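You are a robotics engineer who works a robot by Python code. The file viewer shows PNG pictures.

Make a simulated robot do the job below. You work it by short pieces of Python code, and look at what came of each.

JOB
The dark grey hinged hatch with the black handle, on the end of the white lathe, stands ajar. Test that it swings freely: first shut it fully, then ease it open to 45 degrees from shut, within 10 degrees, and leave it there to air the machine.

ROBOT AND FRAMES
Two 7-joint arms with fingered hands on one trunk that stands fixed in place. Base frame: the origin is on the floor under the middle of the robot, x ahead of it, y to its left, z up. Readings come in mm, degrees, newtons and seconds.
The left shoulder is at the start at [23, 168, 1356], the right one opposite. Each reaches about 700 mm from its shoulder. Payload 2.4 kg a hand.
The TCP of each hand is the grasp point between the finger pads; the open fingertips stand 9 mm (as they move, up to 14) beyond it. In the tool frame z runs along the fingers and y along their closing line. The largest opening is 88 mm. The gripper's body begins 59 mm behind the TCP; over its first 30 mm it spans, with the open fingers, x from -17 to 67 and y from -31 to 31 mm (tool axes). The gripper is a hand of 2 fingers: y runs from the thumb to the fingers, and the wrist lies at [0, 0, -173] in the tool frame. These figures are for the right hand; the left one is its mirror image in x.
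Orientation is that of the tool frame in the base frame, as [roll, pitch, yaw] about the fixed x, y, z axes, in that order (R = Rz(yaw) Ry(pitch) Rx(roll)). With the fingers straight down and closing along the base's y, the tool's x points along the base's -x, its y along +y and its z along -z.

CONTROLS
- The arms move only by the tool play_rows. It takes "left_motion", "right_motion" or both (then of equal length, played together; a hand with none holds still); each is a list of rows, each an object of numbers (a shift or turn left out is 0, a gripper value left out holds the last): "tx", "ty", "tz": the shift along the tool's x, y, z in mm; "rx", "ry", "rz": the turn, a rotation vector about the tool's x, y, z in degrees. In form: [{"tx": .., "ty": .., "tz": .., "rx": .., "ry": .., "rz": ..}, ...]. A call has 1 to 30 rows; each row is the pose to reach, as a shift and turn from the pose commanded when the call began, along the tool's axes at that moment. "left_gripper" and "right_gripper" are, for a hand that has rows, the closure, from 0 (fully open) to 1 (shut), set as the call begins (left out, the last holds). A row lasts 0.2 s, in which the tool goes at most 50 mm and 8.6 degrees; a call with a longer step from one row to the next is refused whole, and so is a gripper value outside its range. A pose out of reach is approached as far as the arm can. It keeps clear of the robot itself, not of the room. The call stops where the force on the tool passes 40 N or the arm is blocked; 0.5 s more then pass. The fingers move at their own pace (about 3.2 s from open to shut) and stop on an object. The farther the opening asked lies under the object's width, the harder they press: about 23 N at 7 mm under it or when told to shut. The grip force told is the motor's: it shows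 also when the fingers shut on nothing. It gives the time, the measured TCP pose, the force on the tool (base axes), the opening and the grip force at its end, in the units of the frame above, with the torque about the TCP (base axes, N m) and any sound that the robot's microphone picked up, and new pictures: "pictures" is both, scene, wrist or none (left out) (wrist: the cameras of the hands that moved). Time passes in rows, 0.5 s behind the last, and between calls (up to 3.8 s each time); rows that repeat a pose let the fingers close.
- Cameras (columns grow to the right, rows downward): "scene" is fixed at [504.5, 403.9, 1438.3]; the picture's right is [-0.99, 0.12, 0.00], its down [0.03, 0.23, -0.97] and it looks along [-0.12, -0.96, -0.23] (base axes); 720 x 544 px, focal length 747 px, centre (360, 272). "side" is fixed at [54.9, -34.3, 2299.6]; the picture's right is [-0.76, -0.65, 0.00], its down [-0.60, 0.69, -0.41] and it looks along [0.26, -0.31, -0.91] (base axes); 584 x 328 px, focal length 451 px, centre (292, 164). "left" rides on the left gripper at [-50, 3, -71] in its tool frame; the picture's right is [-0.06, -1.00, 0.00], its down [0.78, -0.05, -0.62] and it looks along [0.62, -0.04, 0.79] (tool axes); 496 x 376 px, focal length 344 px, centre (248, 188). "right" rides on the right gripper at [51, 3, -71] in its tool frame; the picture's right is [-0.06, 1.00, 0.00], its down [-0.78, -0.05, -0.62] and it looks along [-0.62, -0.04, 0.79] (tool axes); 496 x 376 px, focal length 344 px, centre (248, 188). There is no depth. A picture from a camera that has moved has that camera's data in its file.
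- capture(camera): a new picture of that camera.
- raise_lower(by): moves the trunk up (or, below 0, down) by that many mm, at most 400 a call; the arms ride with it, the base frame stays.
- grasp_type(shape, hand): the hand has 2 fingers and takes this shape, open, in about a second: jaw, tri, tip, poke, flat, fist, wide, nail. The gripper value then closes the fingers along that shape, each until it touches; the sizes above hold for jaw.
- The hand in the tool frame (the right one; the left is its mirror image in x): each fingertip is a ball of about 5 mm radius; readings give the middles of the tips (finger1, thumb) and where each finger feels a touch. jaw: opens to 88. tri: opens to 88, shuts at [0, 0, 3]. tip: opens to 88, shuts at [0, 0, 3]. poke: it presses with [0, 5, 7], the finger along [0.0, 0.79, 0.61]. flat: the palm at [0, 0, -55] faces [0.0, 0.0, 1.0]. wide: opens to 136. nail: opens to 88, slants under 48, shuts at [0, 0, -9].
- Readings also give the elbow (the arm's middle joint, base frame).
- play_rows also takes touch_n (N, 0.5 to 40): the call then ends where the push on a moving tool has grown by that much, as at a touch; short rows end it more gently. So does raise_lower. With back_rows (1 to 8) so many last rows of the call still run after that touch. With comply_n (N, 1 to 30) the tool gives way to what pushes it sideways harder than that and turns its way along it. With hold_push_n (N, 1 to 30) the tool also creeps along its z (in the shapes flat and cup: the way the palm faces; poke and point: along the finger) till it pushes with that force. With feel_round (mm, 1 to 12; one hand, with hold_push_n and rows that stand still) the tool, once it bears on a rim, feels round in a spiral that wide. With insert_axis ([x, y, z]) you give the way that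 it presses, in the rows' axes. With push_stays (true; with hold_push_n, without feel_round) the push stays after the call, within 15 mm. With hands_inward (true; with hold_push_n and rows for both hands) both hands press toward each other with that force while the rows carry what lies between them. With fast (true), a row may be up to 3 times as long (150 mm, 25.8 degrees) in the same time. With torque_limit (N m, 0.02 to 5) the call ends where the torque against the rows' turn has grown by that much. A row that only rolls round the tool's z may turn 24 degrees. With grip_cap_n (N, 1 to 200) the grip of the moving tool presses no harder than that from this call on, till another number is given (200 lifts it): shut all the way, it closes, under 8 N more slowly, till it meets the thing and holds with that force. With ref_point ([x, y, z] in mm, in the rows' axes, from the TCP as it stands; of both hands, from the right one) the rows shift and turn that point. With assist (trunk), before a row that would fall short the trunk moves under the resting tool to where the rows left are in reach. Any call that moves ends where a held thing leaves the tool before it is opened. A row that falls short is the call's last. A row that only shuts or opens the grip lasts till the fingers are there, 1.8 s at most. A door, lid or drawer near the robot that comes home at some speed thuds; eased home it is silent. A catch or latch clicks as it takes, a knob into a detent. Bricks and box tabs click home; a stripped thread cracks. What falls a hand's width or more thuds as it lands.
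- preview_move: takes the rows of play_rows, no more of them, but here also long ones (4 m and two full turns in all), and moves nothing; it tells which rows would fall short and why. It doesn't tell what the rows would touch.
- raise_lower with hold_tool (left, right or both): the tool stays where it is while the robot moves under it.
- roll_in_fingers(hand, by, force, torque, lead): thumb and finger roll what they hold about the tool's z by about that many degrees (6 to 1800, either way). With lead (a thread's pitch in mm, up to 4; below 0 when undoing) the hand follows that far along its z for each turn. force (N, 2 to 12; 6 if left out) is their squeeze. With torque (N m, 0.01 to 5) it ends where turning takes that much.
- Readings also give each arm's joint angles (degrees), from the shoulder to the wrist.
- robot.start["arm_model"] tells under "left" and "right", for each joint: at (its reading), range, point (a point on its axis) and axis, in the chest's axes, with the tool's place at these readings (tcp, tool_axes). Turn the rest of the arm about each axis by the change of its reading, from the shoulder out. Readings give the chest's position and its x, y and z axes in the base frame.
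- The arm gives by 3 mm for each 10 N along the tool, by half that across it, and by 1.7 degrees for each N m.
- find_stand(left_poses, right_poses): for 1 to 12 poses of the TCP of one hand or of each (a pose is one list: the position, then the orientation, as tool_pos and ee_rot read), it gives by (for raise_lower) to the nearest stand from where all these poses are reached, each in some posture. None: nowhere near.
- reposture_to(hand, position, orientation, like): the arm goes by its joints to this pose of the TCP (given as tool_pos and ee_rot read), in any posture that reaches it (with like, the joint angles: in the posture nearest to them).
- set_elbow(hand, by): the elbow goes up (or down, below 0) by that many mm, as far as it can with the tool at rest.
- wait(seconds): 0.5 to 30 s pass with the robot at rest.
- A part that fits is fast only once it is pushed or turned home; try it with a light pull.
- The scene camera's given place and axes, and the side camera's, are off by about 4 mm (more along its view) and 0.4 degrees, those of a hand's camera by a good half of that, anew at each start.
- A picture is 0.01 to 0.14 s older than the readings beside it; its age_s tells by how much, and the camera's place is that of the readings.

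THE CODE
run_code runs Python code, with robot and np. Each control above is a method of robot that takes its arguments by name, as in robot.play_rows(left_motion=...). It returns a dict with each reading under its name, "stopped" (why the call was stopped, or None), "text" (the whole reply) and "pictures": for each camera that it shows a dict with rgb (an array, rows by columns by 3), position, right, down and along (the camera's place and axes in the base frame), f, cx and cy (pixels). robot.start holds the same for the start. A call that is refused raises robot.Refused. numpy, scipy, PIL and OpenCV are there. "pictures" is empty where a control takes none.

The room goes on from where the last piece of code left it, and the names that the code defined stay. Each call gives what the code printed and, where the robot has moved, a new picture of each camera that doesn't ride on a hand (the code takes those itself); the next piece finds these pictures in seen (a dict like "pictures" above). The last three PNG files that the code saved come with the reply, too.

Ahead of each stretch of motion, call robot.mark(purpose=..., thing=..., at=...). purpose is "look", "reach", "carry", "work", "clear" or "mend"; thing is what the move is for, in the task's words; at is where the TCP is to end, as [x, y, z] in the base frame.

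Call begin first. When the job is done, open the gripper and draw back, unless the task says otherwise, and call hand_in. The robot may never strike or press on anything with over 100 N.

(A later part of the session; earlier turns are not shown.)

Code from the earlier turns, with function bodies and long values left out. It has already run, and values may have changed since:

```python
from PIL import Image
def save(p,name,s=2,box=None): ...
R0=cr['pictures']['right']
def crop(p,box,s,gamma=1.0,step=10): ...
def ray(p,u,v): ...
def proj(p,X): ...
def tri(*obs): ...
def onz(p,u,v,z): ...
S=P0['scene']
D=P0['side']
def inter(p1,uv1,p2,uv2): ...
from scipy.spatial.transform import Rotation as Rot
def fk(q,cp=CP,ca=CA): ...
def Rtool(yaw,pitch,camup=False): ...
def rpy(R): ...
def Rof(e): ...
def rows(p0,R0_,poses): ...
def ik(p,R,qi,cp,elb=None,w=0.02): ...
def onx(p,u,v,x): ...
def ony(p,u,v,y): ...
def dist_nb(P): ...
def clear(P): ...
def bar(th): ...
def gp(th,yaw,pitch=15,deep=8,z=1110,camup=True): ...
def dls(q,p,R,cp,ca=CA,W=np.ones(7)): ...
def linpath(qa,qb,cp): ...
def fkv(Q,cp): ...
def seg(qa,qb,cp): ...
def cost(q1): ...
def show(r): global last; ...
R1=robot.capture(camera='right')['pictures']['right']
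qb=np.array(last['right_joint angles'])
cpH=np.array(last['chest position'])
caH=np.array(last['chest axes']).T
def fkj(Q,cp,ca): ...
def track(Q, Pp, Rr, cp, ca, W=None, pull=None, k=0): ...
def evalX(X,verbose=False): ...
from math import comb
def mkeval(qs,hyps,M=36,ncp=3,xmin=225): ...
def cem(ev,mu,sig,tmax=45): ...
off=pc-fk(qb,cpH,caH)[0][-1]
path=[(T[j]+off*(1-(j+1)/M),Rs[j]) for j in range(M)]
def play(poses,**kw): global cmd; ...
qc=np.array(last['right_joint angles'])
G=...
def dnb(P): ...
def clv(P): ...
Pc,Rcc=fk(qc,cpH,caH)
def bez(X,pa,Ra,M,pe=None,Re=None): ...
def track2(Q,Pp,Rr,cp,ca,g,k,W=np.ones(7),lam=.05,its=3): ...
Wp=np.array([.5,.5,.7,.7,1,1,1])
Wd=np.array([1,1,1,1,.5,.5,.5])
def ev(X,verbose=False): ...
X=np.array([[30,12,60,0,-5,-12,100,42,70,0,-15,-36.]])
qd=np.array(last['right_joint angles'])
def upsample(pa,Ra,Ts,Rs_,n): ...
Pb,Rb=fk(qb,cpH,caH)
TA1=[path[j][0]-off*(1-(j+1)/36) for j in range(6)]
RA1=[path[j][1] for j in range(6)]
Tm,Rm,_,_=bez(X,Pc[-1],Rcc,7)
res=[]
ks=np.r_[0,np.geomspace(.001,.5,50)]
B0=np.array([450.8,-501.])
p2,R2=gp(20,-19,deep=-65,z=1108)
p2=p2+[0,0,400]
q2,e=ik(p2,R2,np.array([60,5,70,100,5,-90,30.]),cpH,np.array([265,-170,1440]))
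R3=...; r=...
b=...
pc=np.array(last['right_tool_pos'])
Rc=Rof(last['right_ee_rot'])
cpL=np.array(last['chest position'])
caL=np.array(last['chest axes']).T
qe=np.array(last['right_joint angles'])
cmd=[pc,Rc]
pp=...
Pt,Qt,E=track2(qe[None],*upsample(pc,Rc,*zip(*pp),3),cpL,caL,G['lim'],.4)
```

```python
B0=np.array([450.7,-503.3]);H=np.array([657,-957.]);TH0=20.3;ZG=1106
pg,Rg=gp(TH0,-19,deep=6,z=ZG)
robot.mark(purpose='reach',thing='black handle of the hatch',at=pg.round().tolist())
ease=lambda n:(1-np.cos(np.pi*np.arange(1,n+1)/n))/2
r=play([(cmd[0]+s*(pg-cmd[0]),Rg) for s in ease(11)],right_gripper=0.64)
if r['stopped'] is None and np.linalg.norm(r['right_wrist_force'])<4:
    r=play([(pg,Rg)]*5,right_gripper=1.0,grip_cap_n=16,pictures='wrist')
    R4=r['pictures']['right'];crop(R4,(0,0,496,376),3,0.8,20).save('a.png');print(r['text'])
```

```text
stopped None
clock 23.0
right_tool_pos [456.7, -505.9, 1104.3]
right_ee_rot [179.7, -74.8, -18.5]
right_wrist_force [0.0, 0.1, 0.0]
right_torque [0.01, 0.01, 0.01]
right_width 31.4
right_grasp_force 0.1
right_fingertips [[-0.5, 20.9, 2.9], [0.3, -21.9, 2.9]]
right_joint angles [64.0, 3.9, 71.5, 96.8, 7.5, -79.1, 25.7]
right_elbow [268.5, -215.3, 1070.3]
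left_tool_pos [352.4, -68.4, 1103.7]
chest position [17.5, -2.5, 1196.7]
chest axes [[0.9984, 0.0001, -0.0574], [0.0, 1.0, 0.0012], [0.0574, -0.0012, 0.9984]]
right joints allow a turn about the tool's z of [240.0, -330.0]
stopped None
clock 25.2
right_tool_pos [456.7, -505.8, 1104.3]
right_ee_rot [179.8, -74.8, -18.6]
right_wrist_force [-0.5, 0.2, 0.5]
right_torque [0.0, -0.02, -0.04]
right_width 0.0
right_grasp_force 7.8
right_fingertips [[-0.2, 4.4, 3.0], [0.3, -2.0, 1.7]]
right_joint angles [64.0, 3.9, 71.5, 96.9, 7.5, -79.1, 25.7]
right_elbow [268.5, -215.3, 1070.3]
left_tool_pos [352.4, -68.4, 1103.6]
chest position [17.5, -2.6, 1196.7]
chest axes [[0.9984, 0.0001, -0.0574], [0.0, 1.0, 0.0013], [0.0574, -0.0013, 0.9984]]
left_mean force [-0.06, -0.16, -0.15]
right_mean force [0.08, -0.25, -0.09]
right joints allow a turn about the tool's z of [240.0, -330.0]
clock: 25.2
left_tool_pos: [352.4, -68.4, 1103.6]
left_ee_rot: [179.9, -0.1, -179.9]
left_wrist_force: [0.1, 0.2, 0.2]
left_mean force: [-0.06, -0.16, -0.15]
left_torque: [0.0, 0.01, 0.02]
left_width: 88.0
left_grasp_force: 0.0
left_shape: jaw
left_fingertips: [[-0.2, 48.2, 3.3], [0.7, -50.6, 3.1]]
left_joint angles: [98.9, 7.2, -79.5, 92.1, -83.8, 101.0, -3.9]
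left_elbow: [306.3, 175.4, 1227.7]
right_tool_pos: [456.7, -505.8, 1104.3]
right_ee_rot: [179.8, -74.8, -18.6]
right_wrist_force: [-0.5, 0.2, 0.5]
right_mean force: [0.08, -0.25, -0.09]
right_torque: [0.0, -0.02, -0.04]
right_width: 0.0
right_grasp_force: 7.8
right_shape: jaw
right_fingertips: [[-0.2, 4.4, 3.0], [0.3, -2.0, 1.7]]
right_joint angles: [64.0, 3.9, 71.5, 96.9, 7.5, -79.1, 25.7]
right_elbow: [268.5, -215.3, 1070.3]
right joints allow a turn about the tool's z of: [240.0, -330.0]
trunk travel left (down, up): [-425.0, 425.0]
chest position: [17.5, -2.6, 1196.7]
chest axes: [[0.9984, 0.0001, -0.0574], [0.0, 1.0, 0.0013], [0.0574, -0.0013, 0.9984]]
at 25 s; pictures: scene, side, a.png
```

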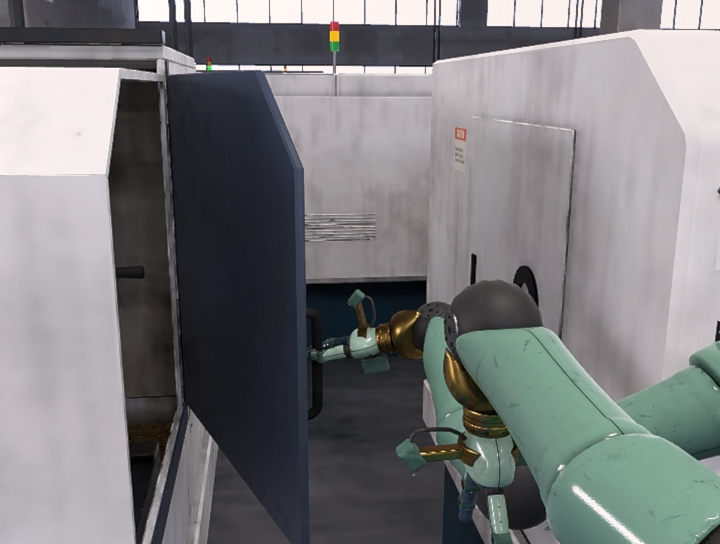

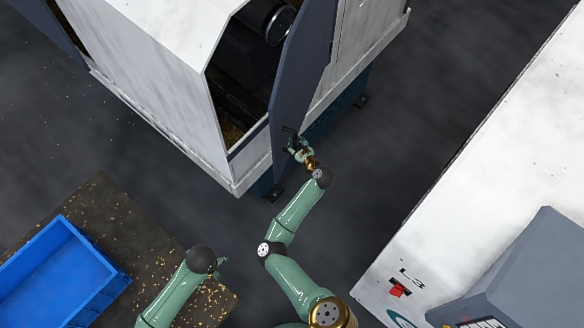

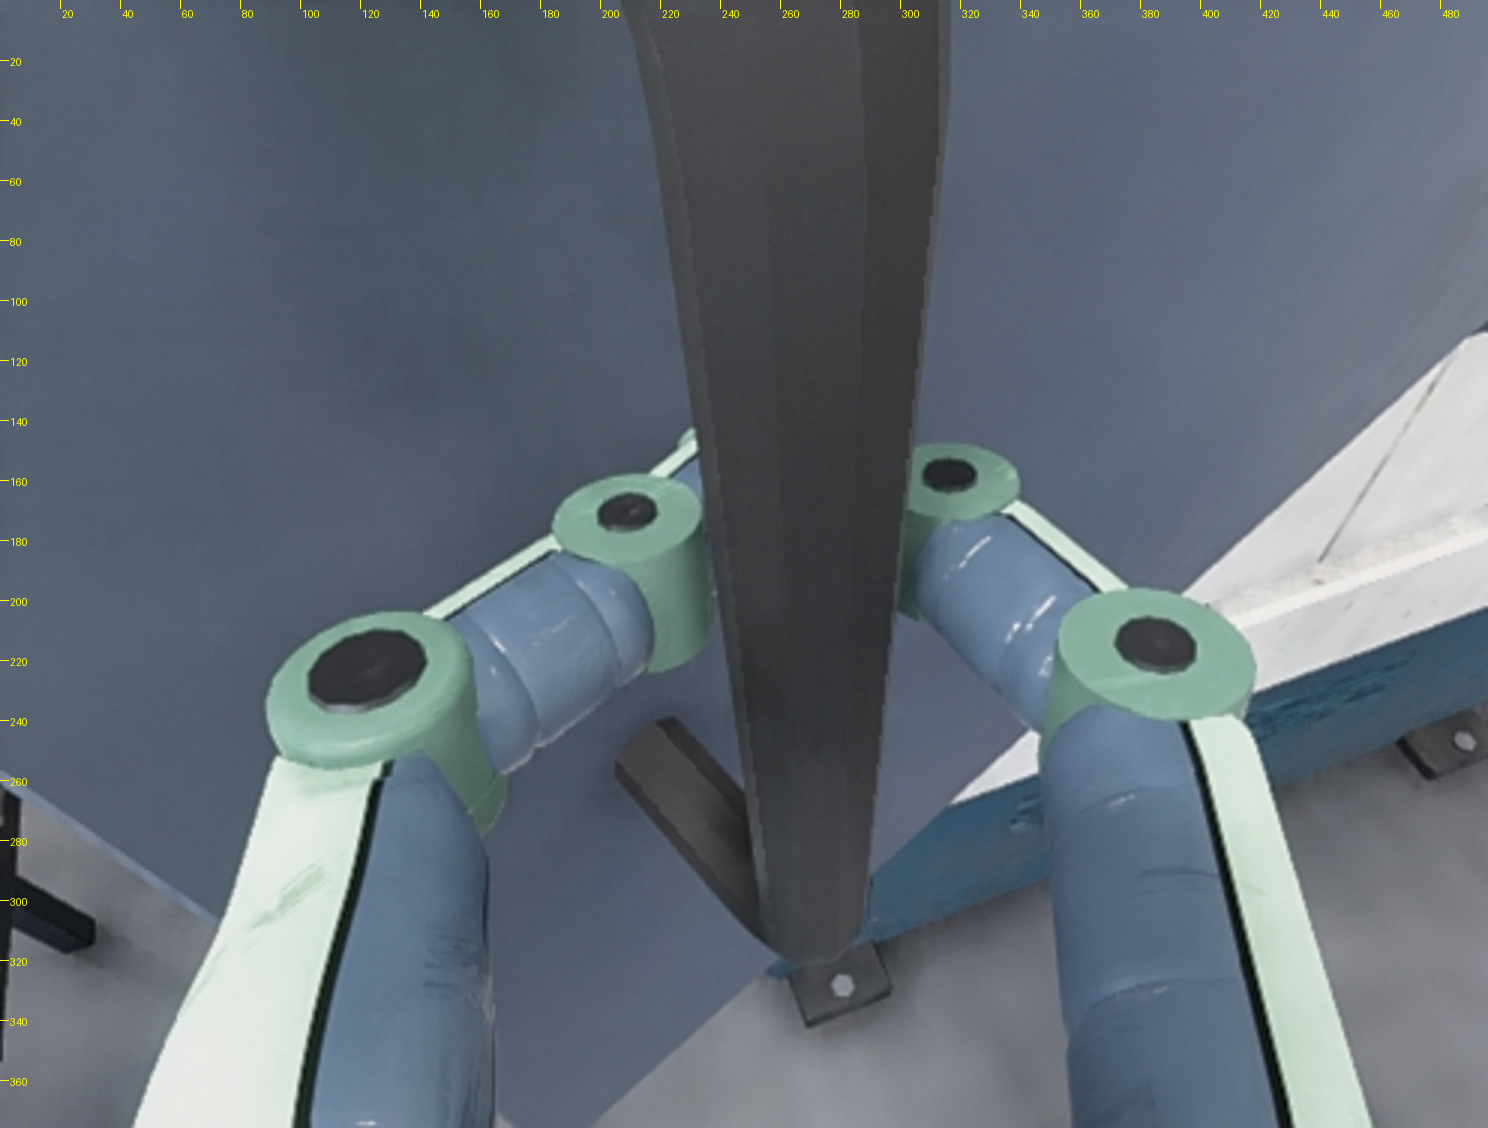

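```python
def hp(th,yaw,yb,d,z,pitch=15):
    R=Rtool(yaw,pitch,True);p=np.array([*bar(th),0])-R@np.array([0,yb,-d]);p[2]=z;return p,R
print(hp(20.9,-19,3.5,11,1104.4)[0],cmd[0])
N=26;v=np.interp(np.arange(N),[0,4,9,19,25],[.2,.42,1,1,.3]);u=np.cumsum(v)/v.sum()
tot=2+20.9-2.0
poses=[]
for s in u:
    a=s*tot;b=min(a/2,1);th=20.9-max(a-2,0)
    poses.append(hp(th,-19-10*s,3.5+9*b,11+13*b,1104.4+8*s))
endp=[hp(t,-29,12.5,24,1112.4) for t in (1,0,-1,-2,-3)]
print(robot.preview_move(right_motion=rows(*cmd,poses[1:]+endp))['text'])
print(np.linalg.norm(np.diff([p for p,_ in poses],axis=0),axis=1).round(1))
qf=np.array(last['right_joint angles'])
Pt,Qt,E=track2(qf[None],*upsample(*cmd,*zip(*(poses+endp)),1),cpL,caL,G['lim'],.4)
for j in (10,15,20,25,27,28,29): print(Qt[0,j].round(),Pt[0,j,3].round(),Pt[0,j,5].round())
robot.mark(purpose='work',thing='hatch, shut it fully by its black handle',at=endp[1][0].round().tolist())
r=play(poses,pictures='wrist')
R5=r['pictures']['right'];crop(R5,(0,0,496,376),2,0.8,20).save('a.png')
```

```text
[ 457.14606057 -505.63511228 1104.4       ] [ 456.17980487 -505.18684813 1104.44708573]
right hand would fall short: row 29, 30 (row 29: the arm is stretched; short by 6.0 mm and 0.0 degrees; no clear posture reaches the last pose from here; with assist the robot looks for a place from which the rows are in reach)
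right fingertips at the last pose, as now bent (base frame): [[675.0, -463.0, 1111.0], [677.0, -457.0, 1111.0]]
[2.2 2.6 3.1 3.6 4.8 6.2 7.3 8.4 9.5 9.6 9.6 9.6 9.6 9.6 9.6 9.6 9.6 9.6 9.6 8.5 7.3 6.2 5.1 4.  2.9]
[ 67.  -0.  68.  87.   1. -63.  29.] [ 282. -192. 1087.] [ 358. -422. 1152.]
[ 71.  -1.  67.  76.  -6. -51.  34.] [ 289. -187. 1103.] [ 407. -402. 1154.]
[ 76.   1.  67.  60. -15. -37.  41.] [ 295. -198. 1125.] [ 456. -387. 1156.]
[ 80.   4.  69.  47. -24. -28.  48.] [ 296. -214. 1143.] [ 484. -381. 1157.]
[ 83.   9.  72.  33. -35. -20.  56.] [ 294. -237. 1158.] [ 501. -379. 1157.]
[ 85.  14.  73.  22. -49. -16.  68.] [ 290. -255. 1167.] [ 508. -378. 1157.]
[ 86.  18.  71.  13. -65. -13.  86.] [ 284. -272. 1174.] [ 512. -376. 1157.]
stopped None
clock 31.0
right_tool_pos [631.7, -460.3, 1113.4]
right_ee_rot [179.1, -74.9, -27.6]
right_wrist_force [-0.3, 0.5, 0.5]
right_torque [0.01, -0.01, 0.03]
right_width 0.0
right_grasp_force 15.9
right_fingertips [[0.2, 5.1, 4.3], [0.3, 1.9, 0.0]]
right_joint angles [78.9, 3.8, 67.3, 49.0, -22.8, -29.8, 47.7]
right_elbow [294.8, -209.2, 1135.8]
left_tool_pos [352.3, -68.4, 1103.6]
chest position [18.4, -1.9, 1196.1]
chest axes [[0.9983, 0.0, -0.0577], [0.0001, 1.0, 0.0011], [0.0577, -0.0011, 0.9983]]
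right_touch [[-1.1, 13.6, -13.1], None]
right joints allow a turn about the tool's z of [220.0, -360.0]
heard click
at 31 s; pictures: scene, side, a.png
```

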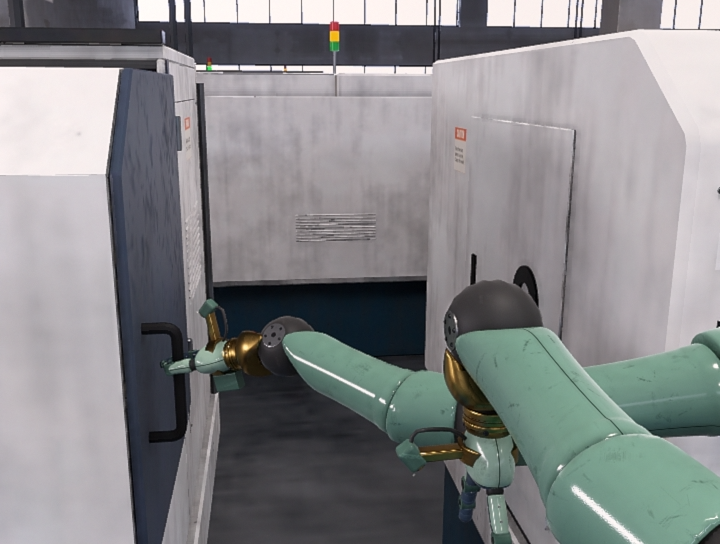

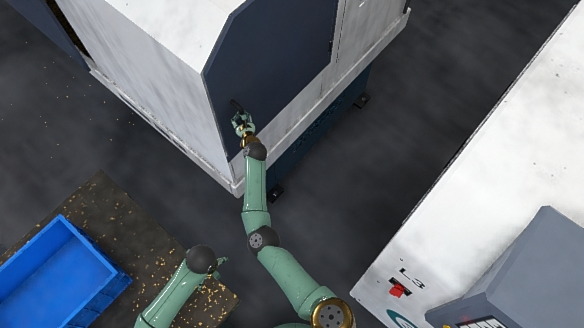

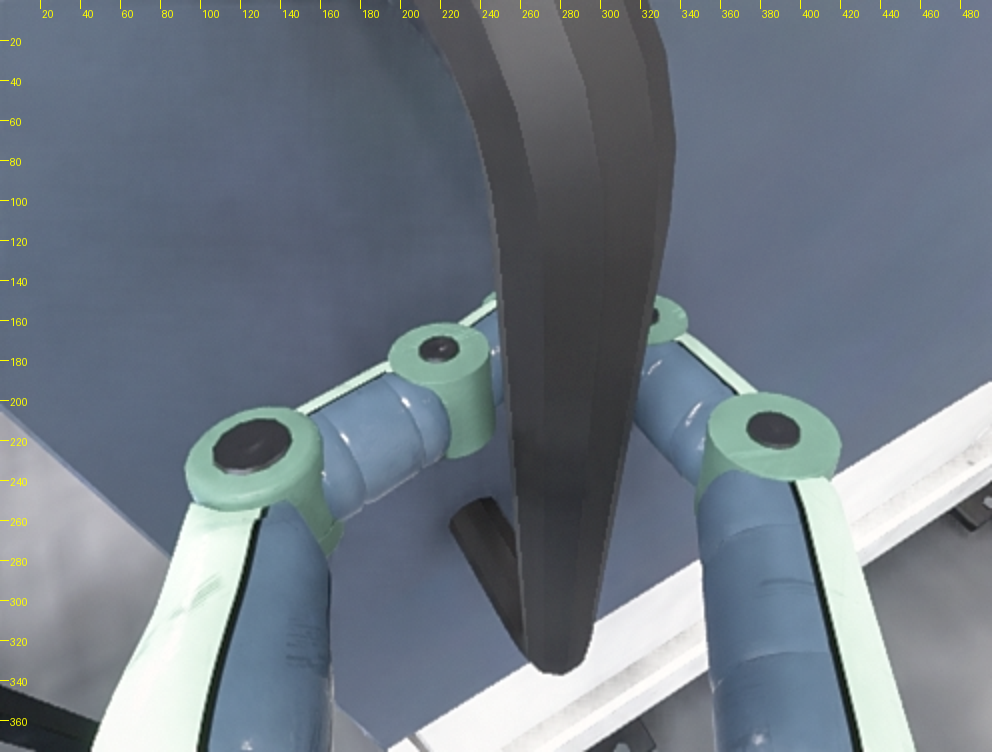

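```python
S5=seen['scene'];D5=seen['side']
a=crop(S5,(90,50,200,260),5,0.7);b=crop(S,(90,50,200,260),5,0.7)
im=Image.new('RGB',(a.width*2,a.height));im.paste(a,(0,0));im.paste(b,(a.width,0));im.save('a.png')
crop(S5,(100,290,260,470),6,0.7).save('b.png')
crop(D5,(190,0,350,200),6,0.7).save('c.png')
def barpos(p,ul,ur,v):
    b=[np.arctan2(*ray(p,u,v)[1][1::-1]) for u in (ul,ur)];dist=7/np.sin(abs(b[0]-b[1])/2);m=np.mean(b)
    return p['position'][:2]+dist*np.array([np.cos(m),np.sin(m)])
print(barpos(R4,226,309.5,100),barpos(R5,250,326,155))
```

```text
[ 446.46591397 -506.90122695] [ 617.04944713 -462.40292086]
at 31 s; pictures: a.png, b.png, c.png
```

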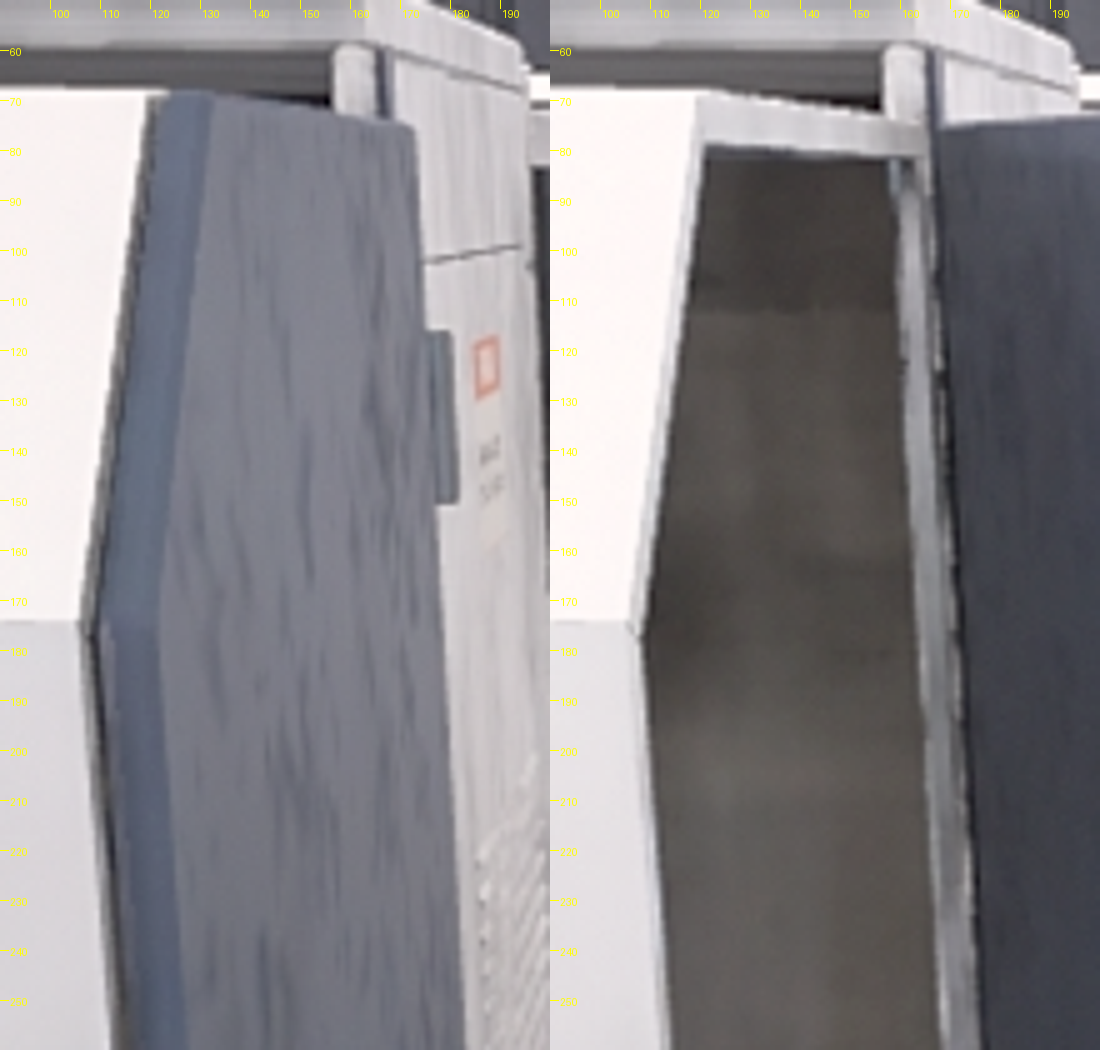

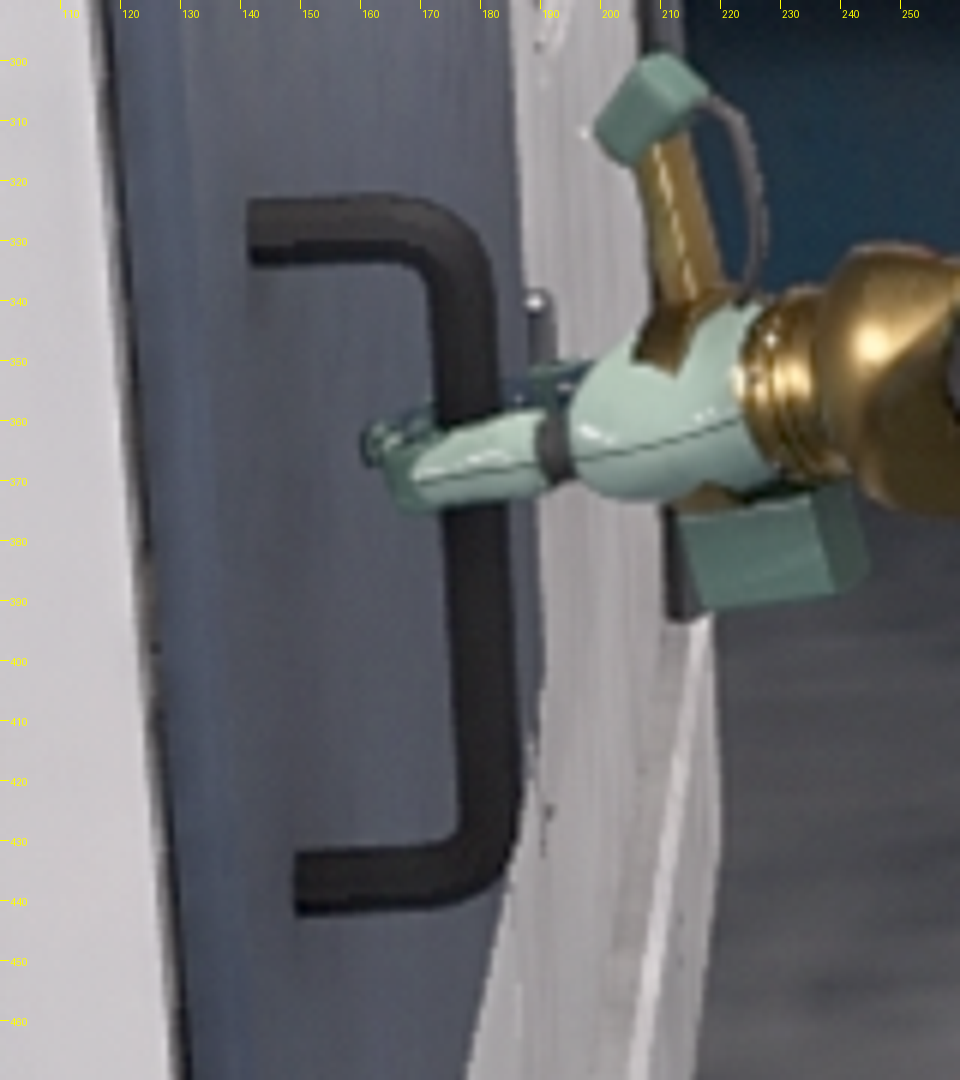

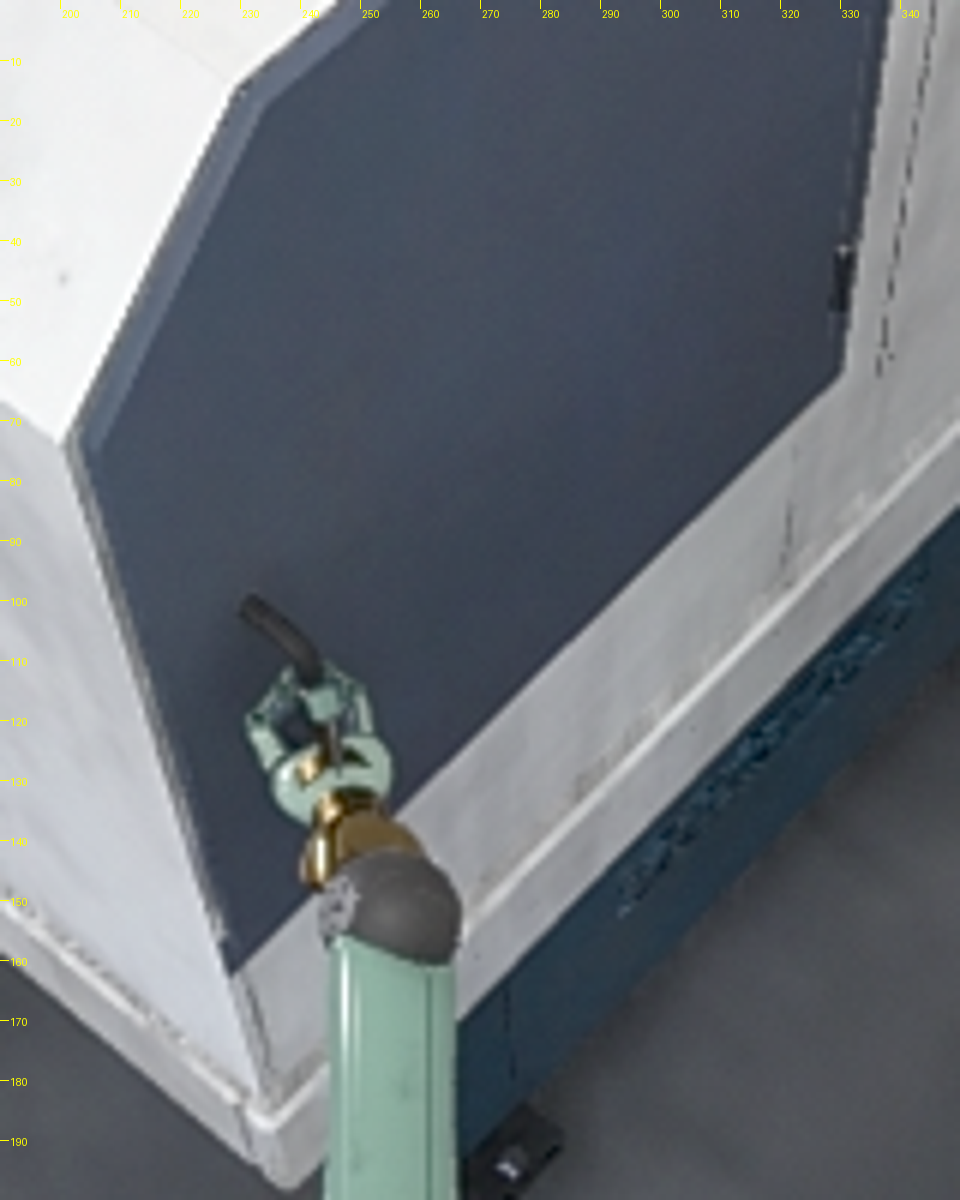

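```python
poses=[hp(t,-29,12.0,24,1112.4) for t in np.linspace(1.7,-1,10)]
r=play(poses,touch_n=5,pictures='wrist')
R6=r['pictures']['right'];crop(R6,(0,0,496,376),2,0.8,20).save('c.png')
S6=robot.capture(camera='scene')['pictures']['scene']
a=crop(S6,(90,50,200,260),5,0.7);b=crop(S5,(90,50,200,260),5,0.7)
im=Image.new('RGB',(a.width*2,a.height));im.paste(a,(0,0));im.paste(b,(a.width,0));im.save('a.png')
crop(S6,(100,290,260,470),6,0.7).save('b.png')
```

```text
stopped stopped in row 8 (right hand): the force on the tool changed by as much as was asked; the commanded pose now lies on the row's line, as far along as the tool got
clock 33.1
right_tool_pos [646.9, -461.5, 1112.4]
right_ee_rot [179.4, -75.0, -27.9]
right_wrist_force [-3.2, -2.7, 0.0]
right_torque [0.01, 0.02, 0.1]
right_width 0.0
right_grasp_force 15.8
right_fingertips [[0.4, 4.3, 3.3], [0.8, 1.8, -1.0]]
right_joint angles [81.5, 7.7, 68.5, 38.0, -29.1, -23.9, 52.9]
right_elbow [295.9, -227.0, 1151.8]
left_tool_pos [352.3, -68.4, 1103.6]
chest position [17.8, -2.1, 1195.1]
chest axes [[0.9984, 0.0, -0.0571], [0.0001, 1.0, 0.0018], [0.0571, -0.0018, 0.9984]]
right_touch [[0.1, 19.7, -31.3], None]
right joints allow a turn about the tool's z of [220.0, -360.0]
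stopped in row 8 (right hand) the force on the tool changed by as much as was asked; the commanded pose now lies on the row's line, as far along as the tool got
at 33 s; pictures: scene, side, c.png, a.png, b.png
```

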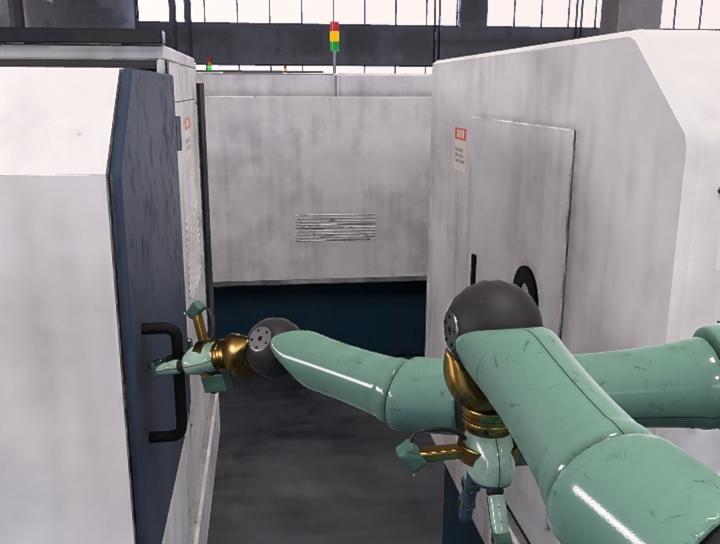

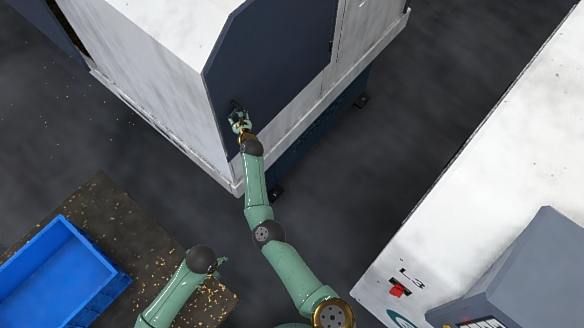

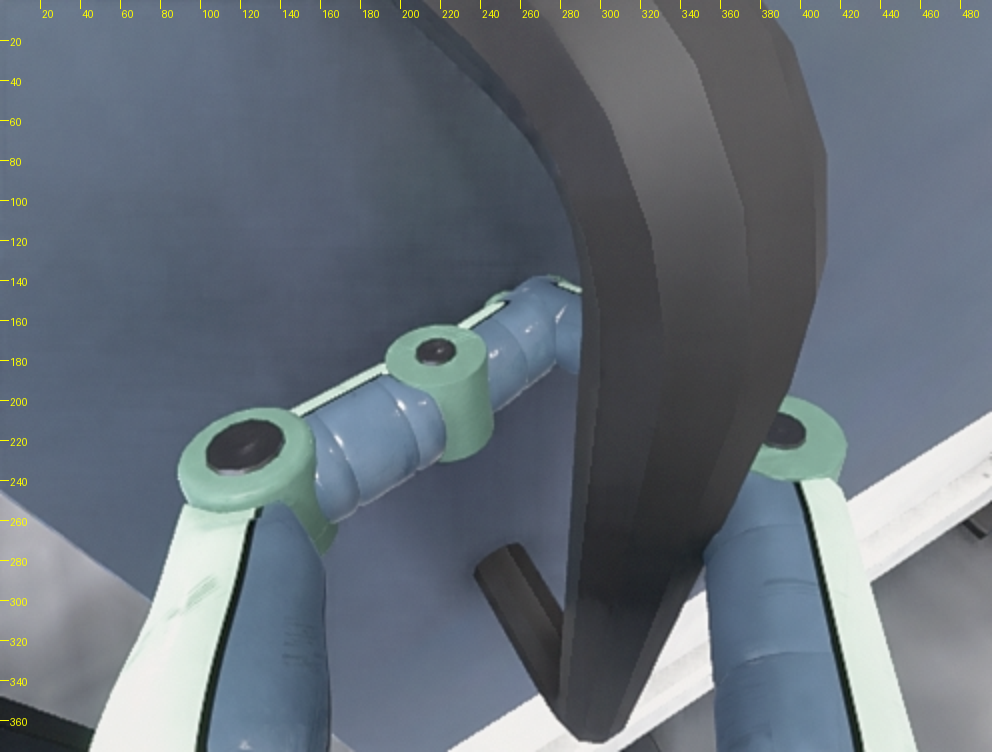

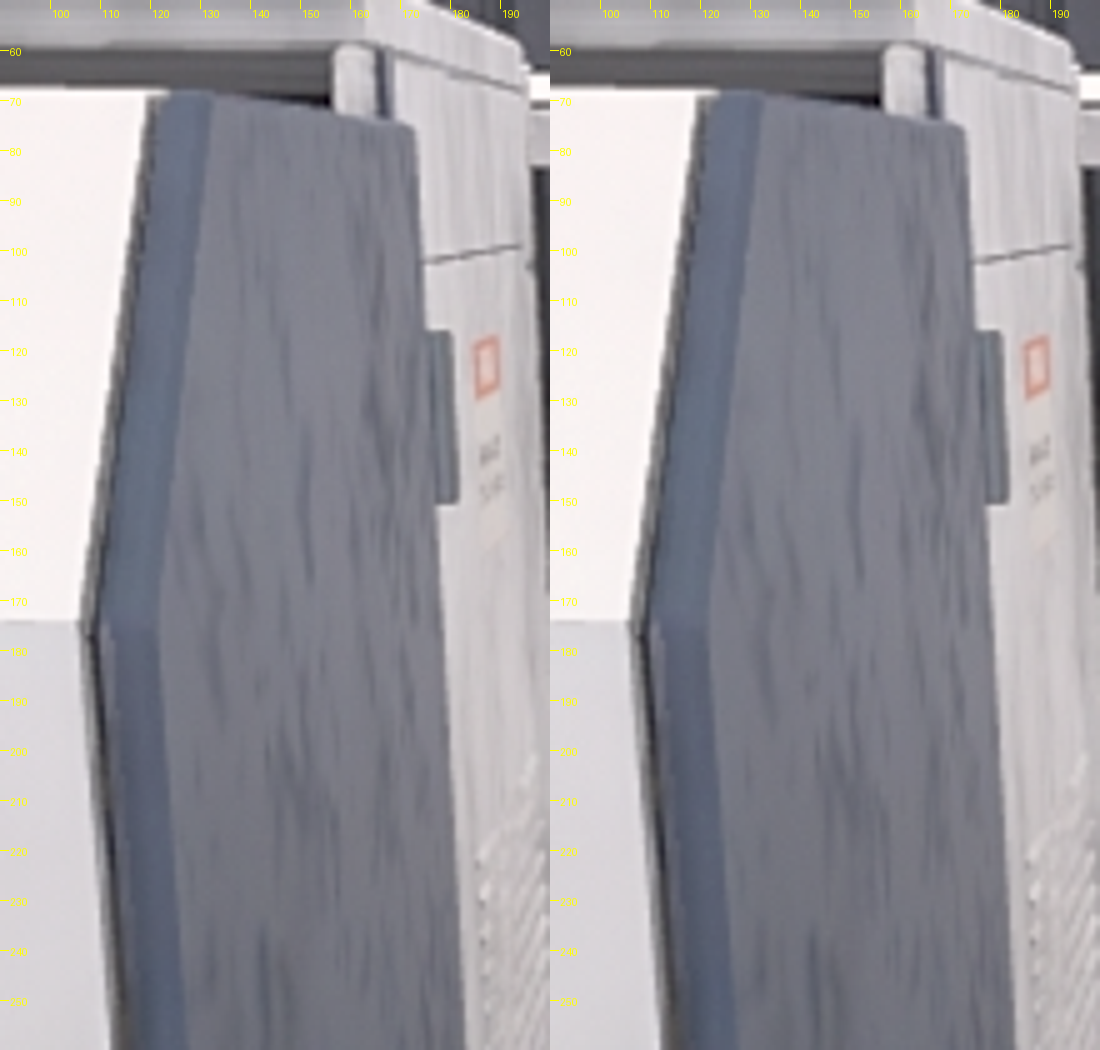

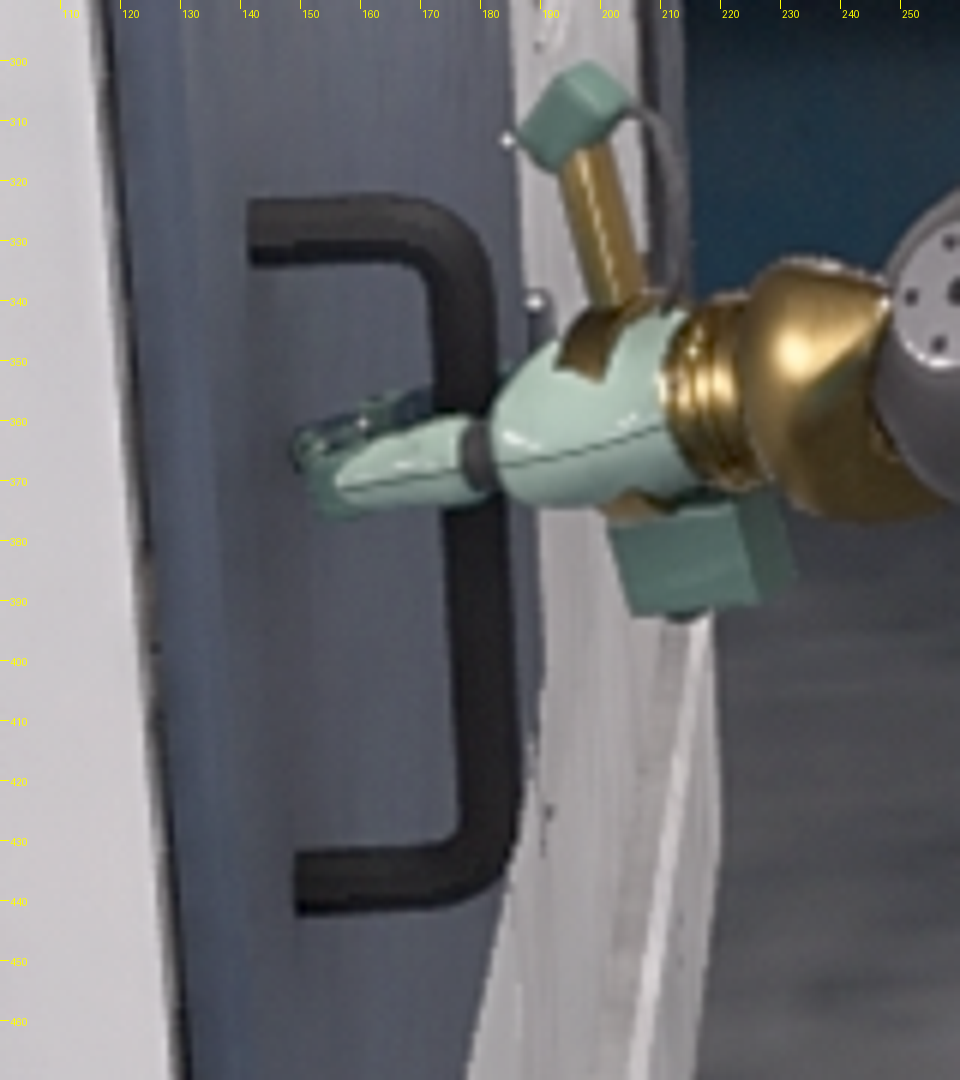

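```python
print('knuckle',tri((S6,189.3,339.8),(D5,330.8,41.5)),inter(S6,(189.3,339.8),D5,(330.8,41.5)))
H=np.array([655.,-955.5]);B0=np.array([617.,-462.4]);TH0=0.
cpL=np.array(last['chest position']);caL=np.array(last['chest axes']).T
def op(th):
    return hp(th,np.interp(th,[0,20,45],[-28,-26,-32]),np.interp(th,[0,45],[3,-3]),np.interp(th,[0,15,45],[11,13,18]),np.interp(th,[0,45],[1110,1100]))
ps,Rs0=op(0)
first=[(cmd[0]+s*(ps-cmd[0]),Rs0) for s in (.2,.5,.8,1)]
v=np.interp(np.arange(26),[0,3,10,21,25],[.22,.22,1,1,.4]);first+=[op(t) for t in np.cumsum(v)/v.sum()*24]
v=np.interp(np.arange(24),[0,4,12,23],[.35,1,1,.12]);second=[op(t) for t in 24+np.cumsum(v)/v.sum()*20.5]
Pt,Qt,E=track2(np.array(last['right_joint angles'])[None],*upsample(*cmd,*zip(*(first+second)),1),cpL,caL,G['lim'],.4)
for j in (10,20,29,40,53): print(Qt[0,j].round(),Pt[0,j,3].round(),Pt[0,j,5].round(),clv(Pt[0,j:j+1]).round())
print(robot.preview_move(right_motion=rows(*cmd,(first+second)[1::2]))['text'])
robot.mark(purpose='work',thing='hatch, ease it open to 45 degrees by its black handle',at=second[-1][0].round().tolist())
r=play(first,right_gripper=1.0,grip_cap_n=23,pictures='wrist')
R7=r['pictures']['right'];crop(R7,(0,0,496,376),2,0.8,20).save('a.png')
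px=np.asarray(R7['rgb'],float)[60:130,255:275].mean((0,1));held=px[2]-px[0]<12 and px.mean()<125
print('bar colour',px,held)
if r['stopped'] is None and held and np.linalg.norm(r['right_wrist_force'])<6 and r['right_elbow'][0]>250:
    r=play(second,pictures='wrist')
    R8=r['pictures']['right'];crop(R8,(0,0,496,376),2,0.8,20).save('b.png')
```

```text
knuckle (array([ 648.6, -934.1,  990.9]), [array([2.7, 1.2]), array([-1. , -1.2])]) (array([ 655.4, -951.6,  987.5]), array([ 655.4, -951.6,  962.6]))
[ 75.   2.  66.  60. -15. -37.  42.] [ 294. -201. 1122.] [ 456. -390. 1154.] [107.]
[ 67.  -1.  68.  89.  -2. -61.  32.] [ 281. -188. 1083.] [ 357. -418. 1152.] [108.]
[ 63.   4.  72.  99.   5. -74.  29.] [ 270. -214. 1067.] [ 283. -451. 1149.] [104.]
[ 60.  16.  79.  99.  11. -84.  26.] [ 249. -269. 1062.] [ 207. -501. 1147.] [88.]
[ 58.  29.  84.  90.  15. -86.  23.] [ 219. -323. 1069.] [ 153. -554. 1145.] [59.]
every row is in reach
right fingertips at the last pose, as now bent (base frame): [[294.0, -645.0, 1097.0], [292.0, -640.0, 1098.0]]
stopped None
clock 39.5
right_tool_pos [430.9, -525.6, 1103.8]
right_ee_rot [-179.1, -74.9, -28.2]
right_wrist_force [0.3, 0.0, -0.2]
right_torque [0.04, 0.0, -0.01]
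right_width 1.3
right_grasp_force 2.9
right_fingertips [[0.2, 5.3, 3.1], [0.2, -1.9, -0.4]]
right_joint angles [62.4, 3.7, 71.8, 101.0, 4.9, -75.4, 29.6]
right_elbow [268.3, -213.6, 1066.3]
left_tool_pos [352.3, -68.4, 1103.6]
chest position [17.9, -1.9, 1193.1]
chest axes [[0.9983, 0.0001, -0.0576], [0.0, 1.0, 0.0012], [0.0576, -0.0012, 0.9983]]
right joints allow a turn about the tool's z of [250.0, -340.0]
bar colour [47.87785714 48.165      50.14642857] True
stopped None
clock 44.7
right_tool_pos [293.7, -638.2, 1097.9]
right_ee_rot [-178.6, -74.9, -33.3]
right_wrist_force [-0.4, -0.6, 0.3]
right_torque [0.0, 0.03, -0.02]
right_width 0.9
right_grasp_force 3.0
right_fingertips [[0.2, 5.3, 3.1], [0.1, -2.9, -0.3]]
right_joint angles [56.7, 28.4, 84.3, 92.3, 15.9, -87.2, 24.5]
right_elbow [214.8, -320.1, 1065.4]
left_tool_pos [352.3, -68.4, 1103.6]
chest position [18.0, -2.7, 1194.8]
chest axes [[0.9984, 0.0001, -0.0571], [0.0, 1.0, 0.0018], [0.0571, -0.0018, 0.9984]]
right joints allow a turn about the tool's z of [230.0, -290.0]
at 45 s; pictures: scene, side, a.png, b.png
```

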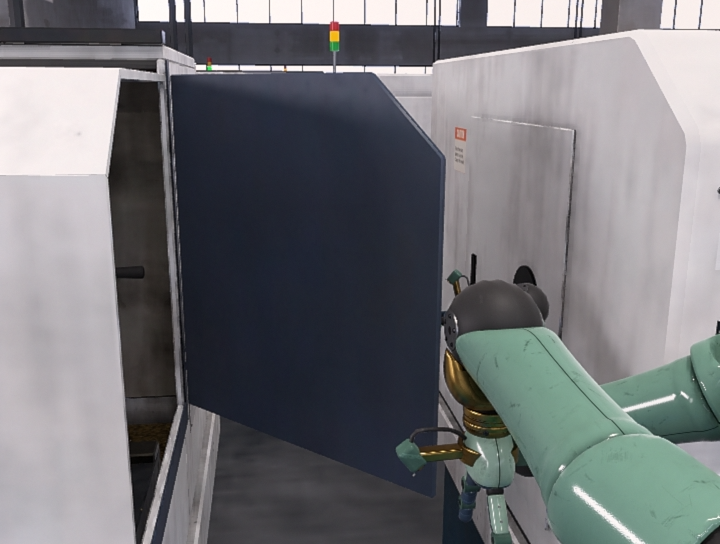

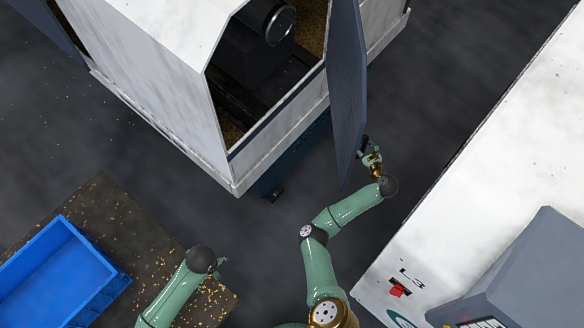

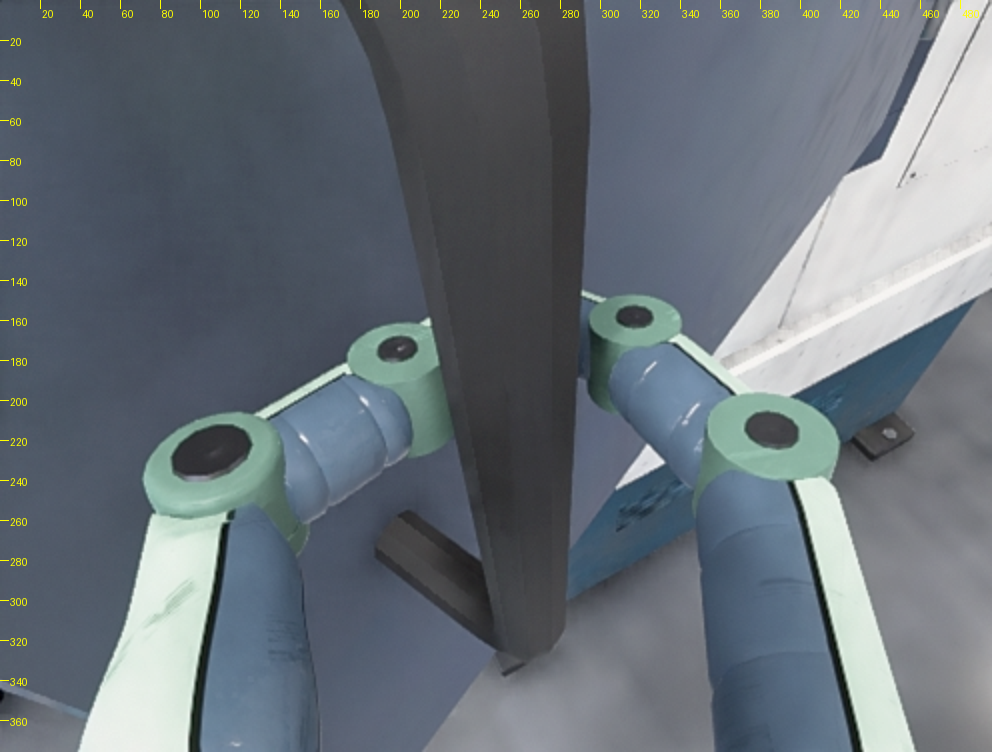

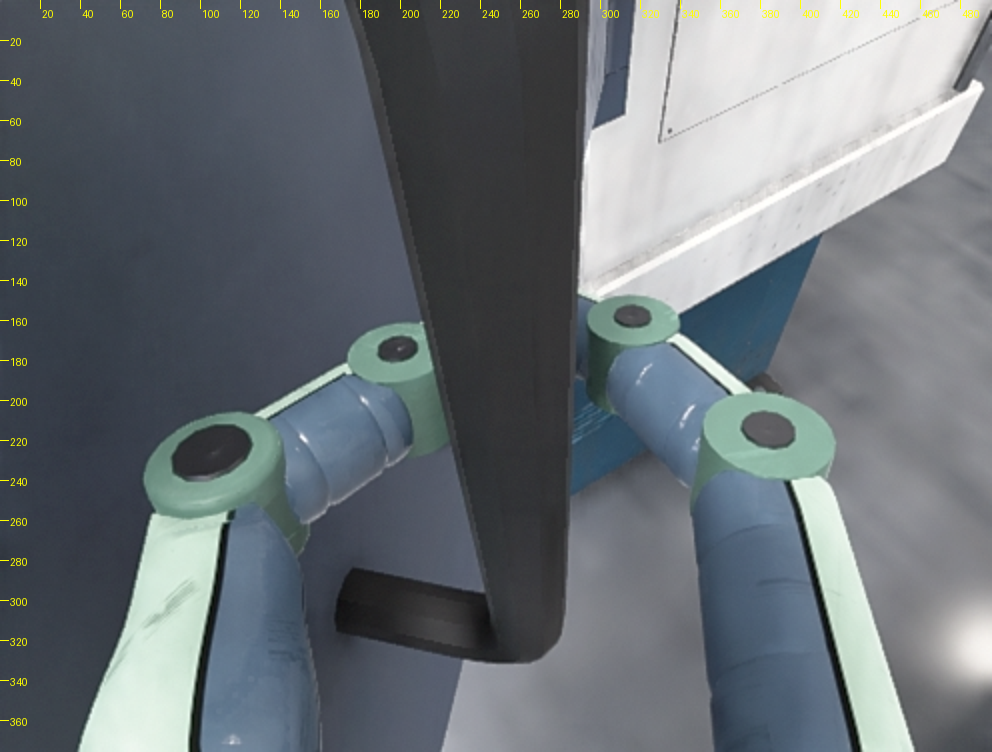

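```python
def ang(b,b0=B0):
    a=b0-H;c=np.array(b[:2])-H;return np.degrees(np.arctan2(a[0]*c[1]-a[1]*c[0],a@c)).round(1),np.linalg.norm(c).round(1),np.linalg.norm(a).round(1)
b8=barpos(R8,199.5,290,100);print(b8,ang(b8),ang(barpos(R7,204,293,100)))
S8=seen['scene'];D8=seen['side']
print('corner',onz(S8,436,497,857),onz(D8,341,192,848))
th8=ang(b8)[0];nrm=np.array([np.cos(np.radians(th8)),np.sin(np.radians(th8))]);alongd=np.array([-nrm[1],nrm[0]])
def ddoor(P):
    d=P[...,:2]-b8;n=d@nrm;a=d@alongd
    return np.hypot(np.maximum(np.maximum(38-n,n-52),0),np.maximum(a-62,0))
# hand as spheres at an opening of 28 mm (x,y,z,r)
HS=np.array([[0,19,3,5.5],[0,-20,3,5.5],[0,24,-8,6],[0,-25,-8,6],[0,33,-24,7],[0,-35,-24,7],[0,25,-45,8],[0,-25,-45,8],[0,0,-75,31],[0,0,-115,24],[0,0,-173,42],[55,3,-71,14],[-35,0,-90,20]])
def mk(X,M=18):
    # control points: dx,dy,dz,dyaw,dpitch
    C=np.vstack([np.zeros(5),X]);d=len(C)-1;s=np.cumsum(np.interp(np.arange(M),[0,3,M-6,M-1],[.5,1,1,.25]));s/=s[-1]
    V=np.stack([comb(d,k)*s**k*(1-s)**(d-k) for k in range(d+1)],1)@C
    return [(cmd[0]+v[:3],Rtool(-31.9+v[3],15+v[4],True)) for v in V]
out=mk(np.array([[-35,23,0,-6,6],[-70,50,0,-16,12],[-85,110,10,-28,14],[-60,200,20,-33,15]]))
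Pt,Qt,E=track2(np.array(last['right_joint angles'])[None],*upsample(*cmd,*zip(*out),1),cpL,caL,G['lim'],.4)
for j,(p,R) in enumerate(out):
    W_=p+HS[:,:3]@R.T
    print(p.round(),'door',(ddoor(W_)-HS[:,3]).min().round(),'bar',(np.linalg.norm(W_[:,:2]-b8,axis=1)-7-HS[:,3]).min().round(),'nb',clv(Pt[0,j:j+1]).round(),Qt[0,j].round(),Pt[0,j,3].round(),Pt[0,j,5].round())
print(robot.preview_move(right_motion=rows(*cmd,out))['text'])
```

```text
[ 281.03232072 -631.72623549] (np.float64(44.7), np.float64(494.7), np.float64(494.6)) (np.float64(24.0), np.float64(495.0), np.float64(494.6))
corner [ 269.6 -567.3  857. ] [ 278.7 -551.9  848. ]
[ 291. -639. 1100.] door 0.0 bar 12.0 nb [57.] [ 57.  29.  84.  92.  15. -86.  25.] [ 217. -321. 1064.] [ 151. -549. 1147.]
[ 284. -635. 1100.] door 1.0 bar 8.0 nb [53.] [ 56.  28.  83.  95.  13. -87.  26.] [ 218. -318. 1062.] [ 147. -542. 1150.]
[ 277. -629. 1100.] door 1.0 bar 7.0 nb [49.] [ 56.  27.  83.  98.  11. -89.  28.] [ 219. -314. 1059.] [ 143. -533. 1154.]
[ 268. -621. 1100.] door 2.0 bar 11.0 nb [45.] [ 56.  25.  83. 102.   9. -90.  29.] [ 221. -308. 1056.] [ 139. -522. 1159.]
[ 259. -613. 1101.] door 1.0 bar 20.0 nb [41.] [ 56.  24.  82. 106.   7. -91.  31.] [ 224. -302. 1053.] [ 135. -510. 1163.]
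[ 251. -604. 1101.] door -0.0 bar 30.0 nb [39.] [ 55.  22.  82. 110.   4. -92.  33.] [ 226. -295. 1050.] [ 133. -496. 1168.]
[ 244. -594. 1102.] door 7.0 bar 41.0 nb [38.] [ 55.  20.  81. 114.   1. -94.  35.] [ 229. -287. 1048.] [ 132. -482. 1172.]
[ 238. -582. 1103.] door 7.0 bar 53.0 nb [38.] [ 55.  18.  80. 118.  -1. -94.  36.] [ 233. -278. 1045.] [ 132. -467. 1177.]
[ 232. -569. 1105.] door 10.0 bar 66.0 nb [39.] [ 55.  16.  79. 122.  -5. -95.  38.] [ 236. -268. 1042.] [ 133. -450. 1181.]
[ 228. -555. 1106.] door 19.0 bar 79.0 nb [41.] [ 55.  13.  77. 127.  -8. -96.  40.] [ 240. -256. 1040.] [ 135. -432. 1185.]
[ 225. -539. 1108.] door 31.0 bar 93.0 nb [44.] [ 55.  10.  75. 131. -12. -96.  41.] [ 244. -243. 1039.] [ 138. -414. 1189.]
[ 224. -522. 1111.] door 44.0 bar 108.0 nb [49.] [ 55.   7.  73. 135. -16. -96.  43.] [ 248. -227. 1037.] [ 143. -393. 1193.]
[ 225. -503. 1113.] door 59.0 bar 125.0 nb [55.] [ 55.   3.  70. 139. -21. -96.  45.] [ 252. -208. 1036.] [ 149. -372. 1197.]
[ 226. -485. 1115.] door 73.0 bar 140.0 nb [62.] [ 55.  -1.  67. 142. -25. -95.  46.] [ 254. -190. 1036.] [ 156. -354. 1200.]
[ 229. -470. 1117.] door 86.0 bar 153.0 nb [76.] [ 55.  -4.  64. 142. -29. -94.  48.] [ 255. -173. 1036.] [ 170. -343. 1200.]
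[ 231. -458. 1118.] door 96.0 bar 164.0 nb [88.] [ 55.  -7.  62. 142. -33. -93.  49.] [ 255. -158. 1036.] [ 182. -334. 1200.]
[ 234. -448. 1119.] door 103.0 bar 172.0 nb [97.] [ 54.  -9.  60. 142. -35. -92.  50.] [ 254. -147. 1036.] [ 191. -325. 1200.]
[ 235. -442. 1120.] door 107.0 bar 177.0 nb [103.] [ 54. -11.  58. 142. -37. -92.  51.] [ 253. -140. 1035.] [ 196. -320. 1201.]
right hand would fall short: row 15, 16, 17, 18 (row 15: joint 4 at its end (1 is at the shoulder); short by 13.0 mm and 1.0 degrees; the last pose is in reach with the trunk moved by -100.0 mm; with assist the robot looks for a place from which the rows are in reach)
right fingertips at the last pose, as now bent (base frame): [[232.0, -444.0, 1116.0], [238.0, -438.0, 1118.0]]
at 45 s; pictures: scene, side
```

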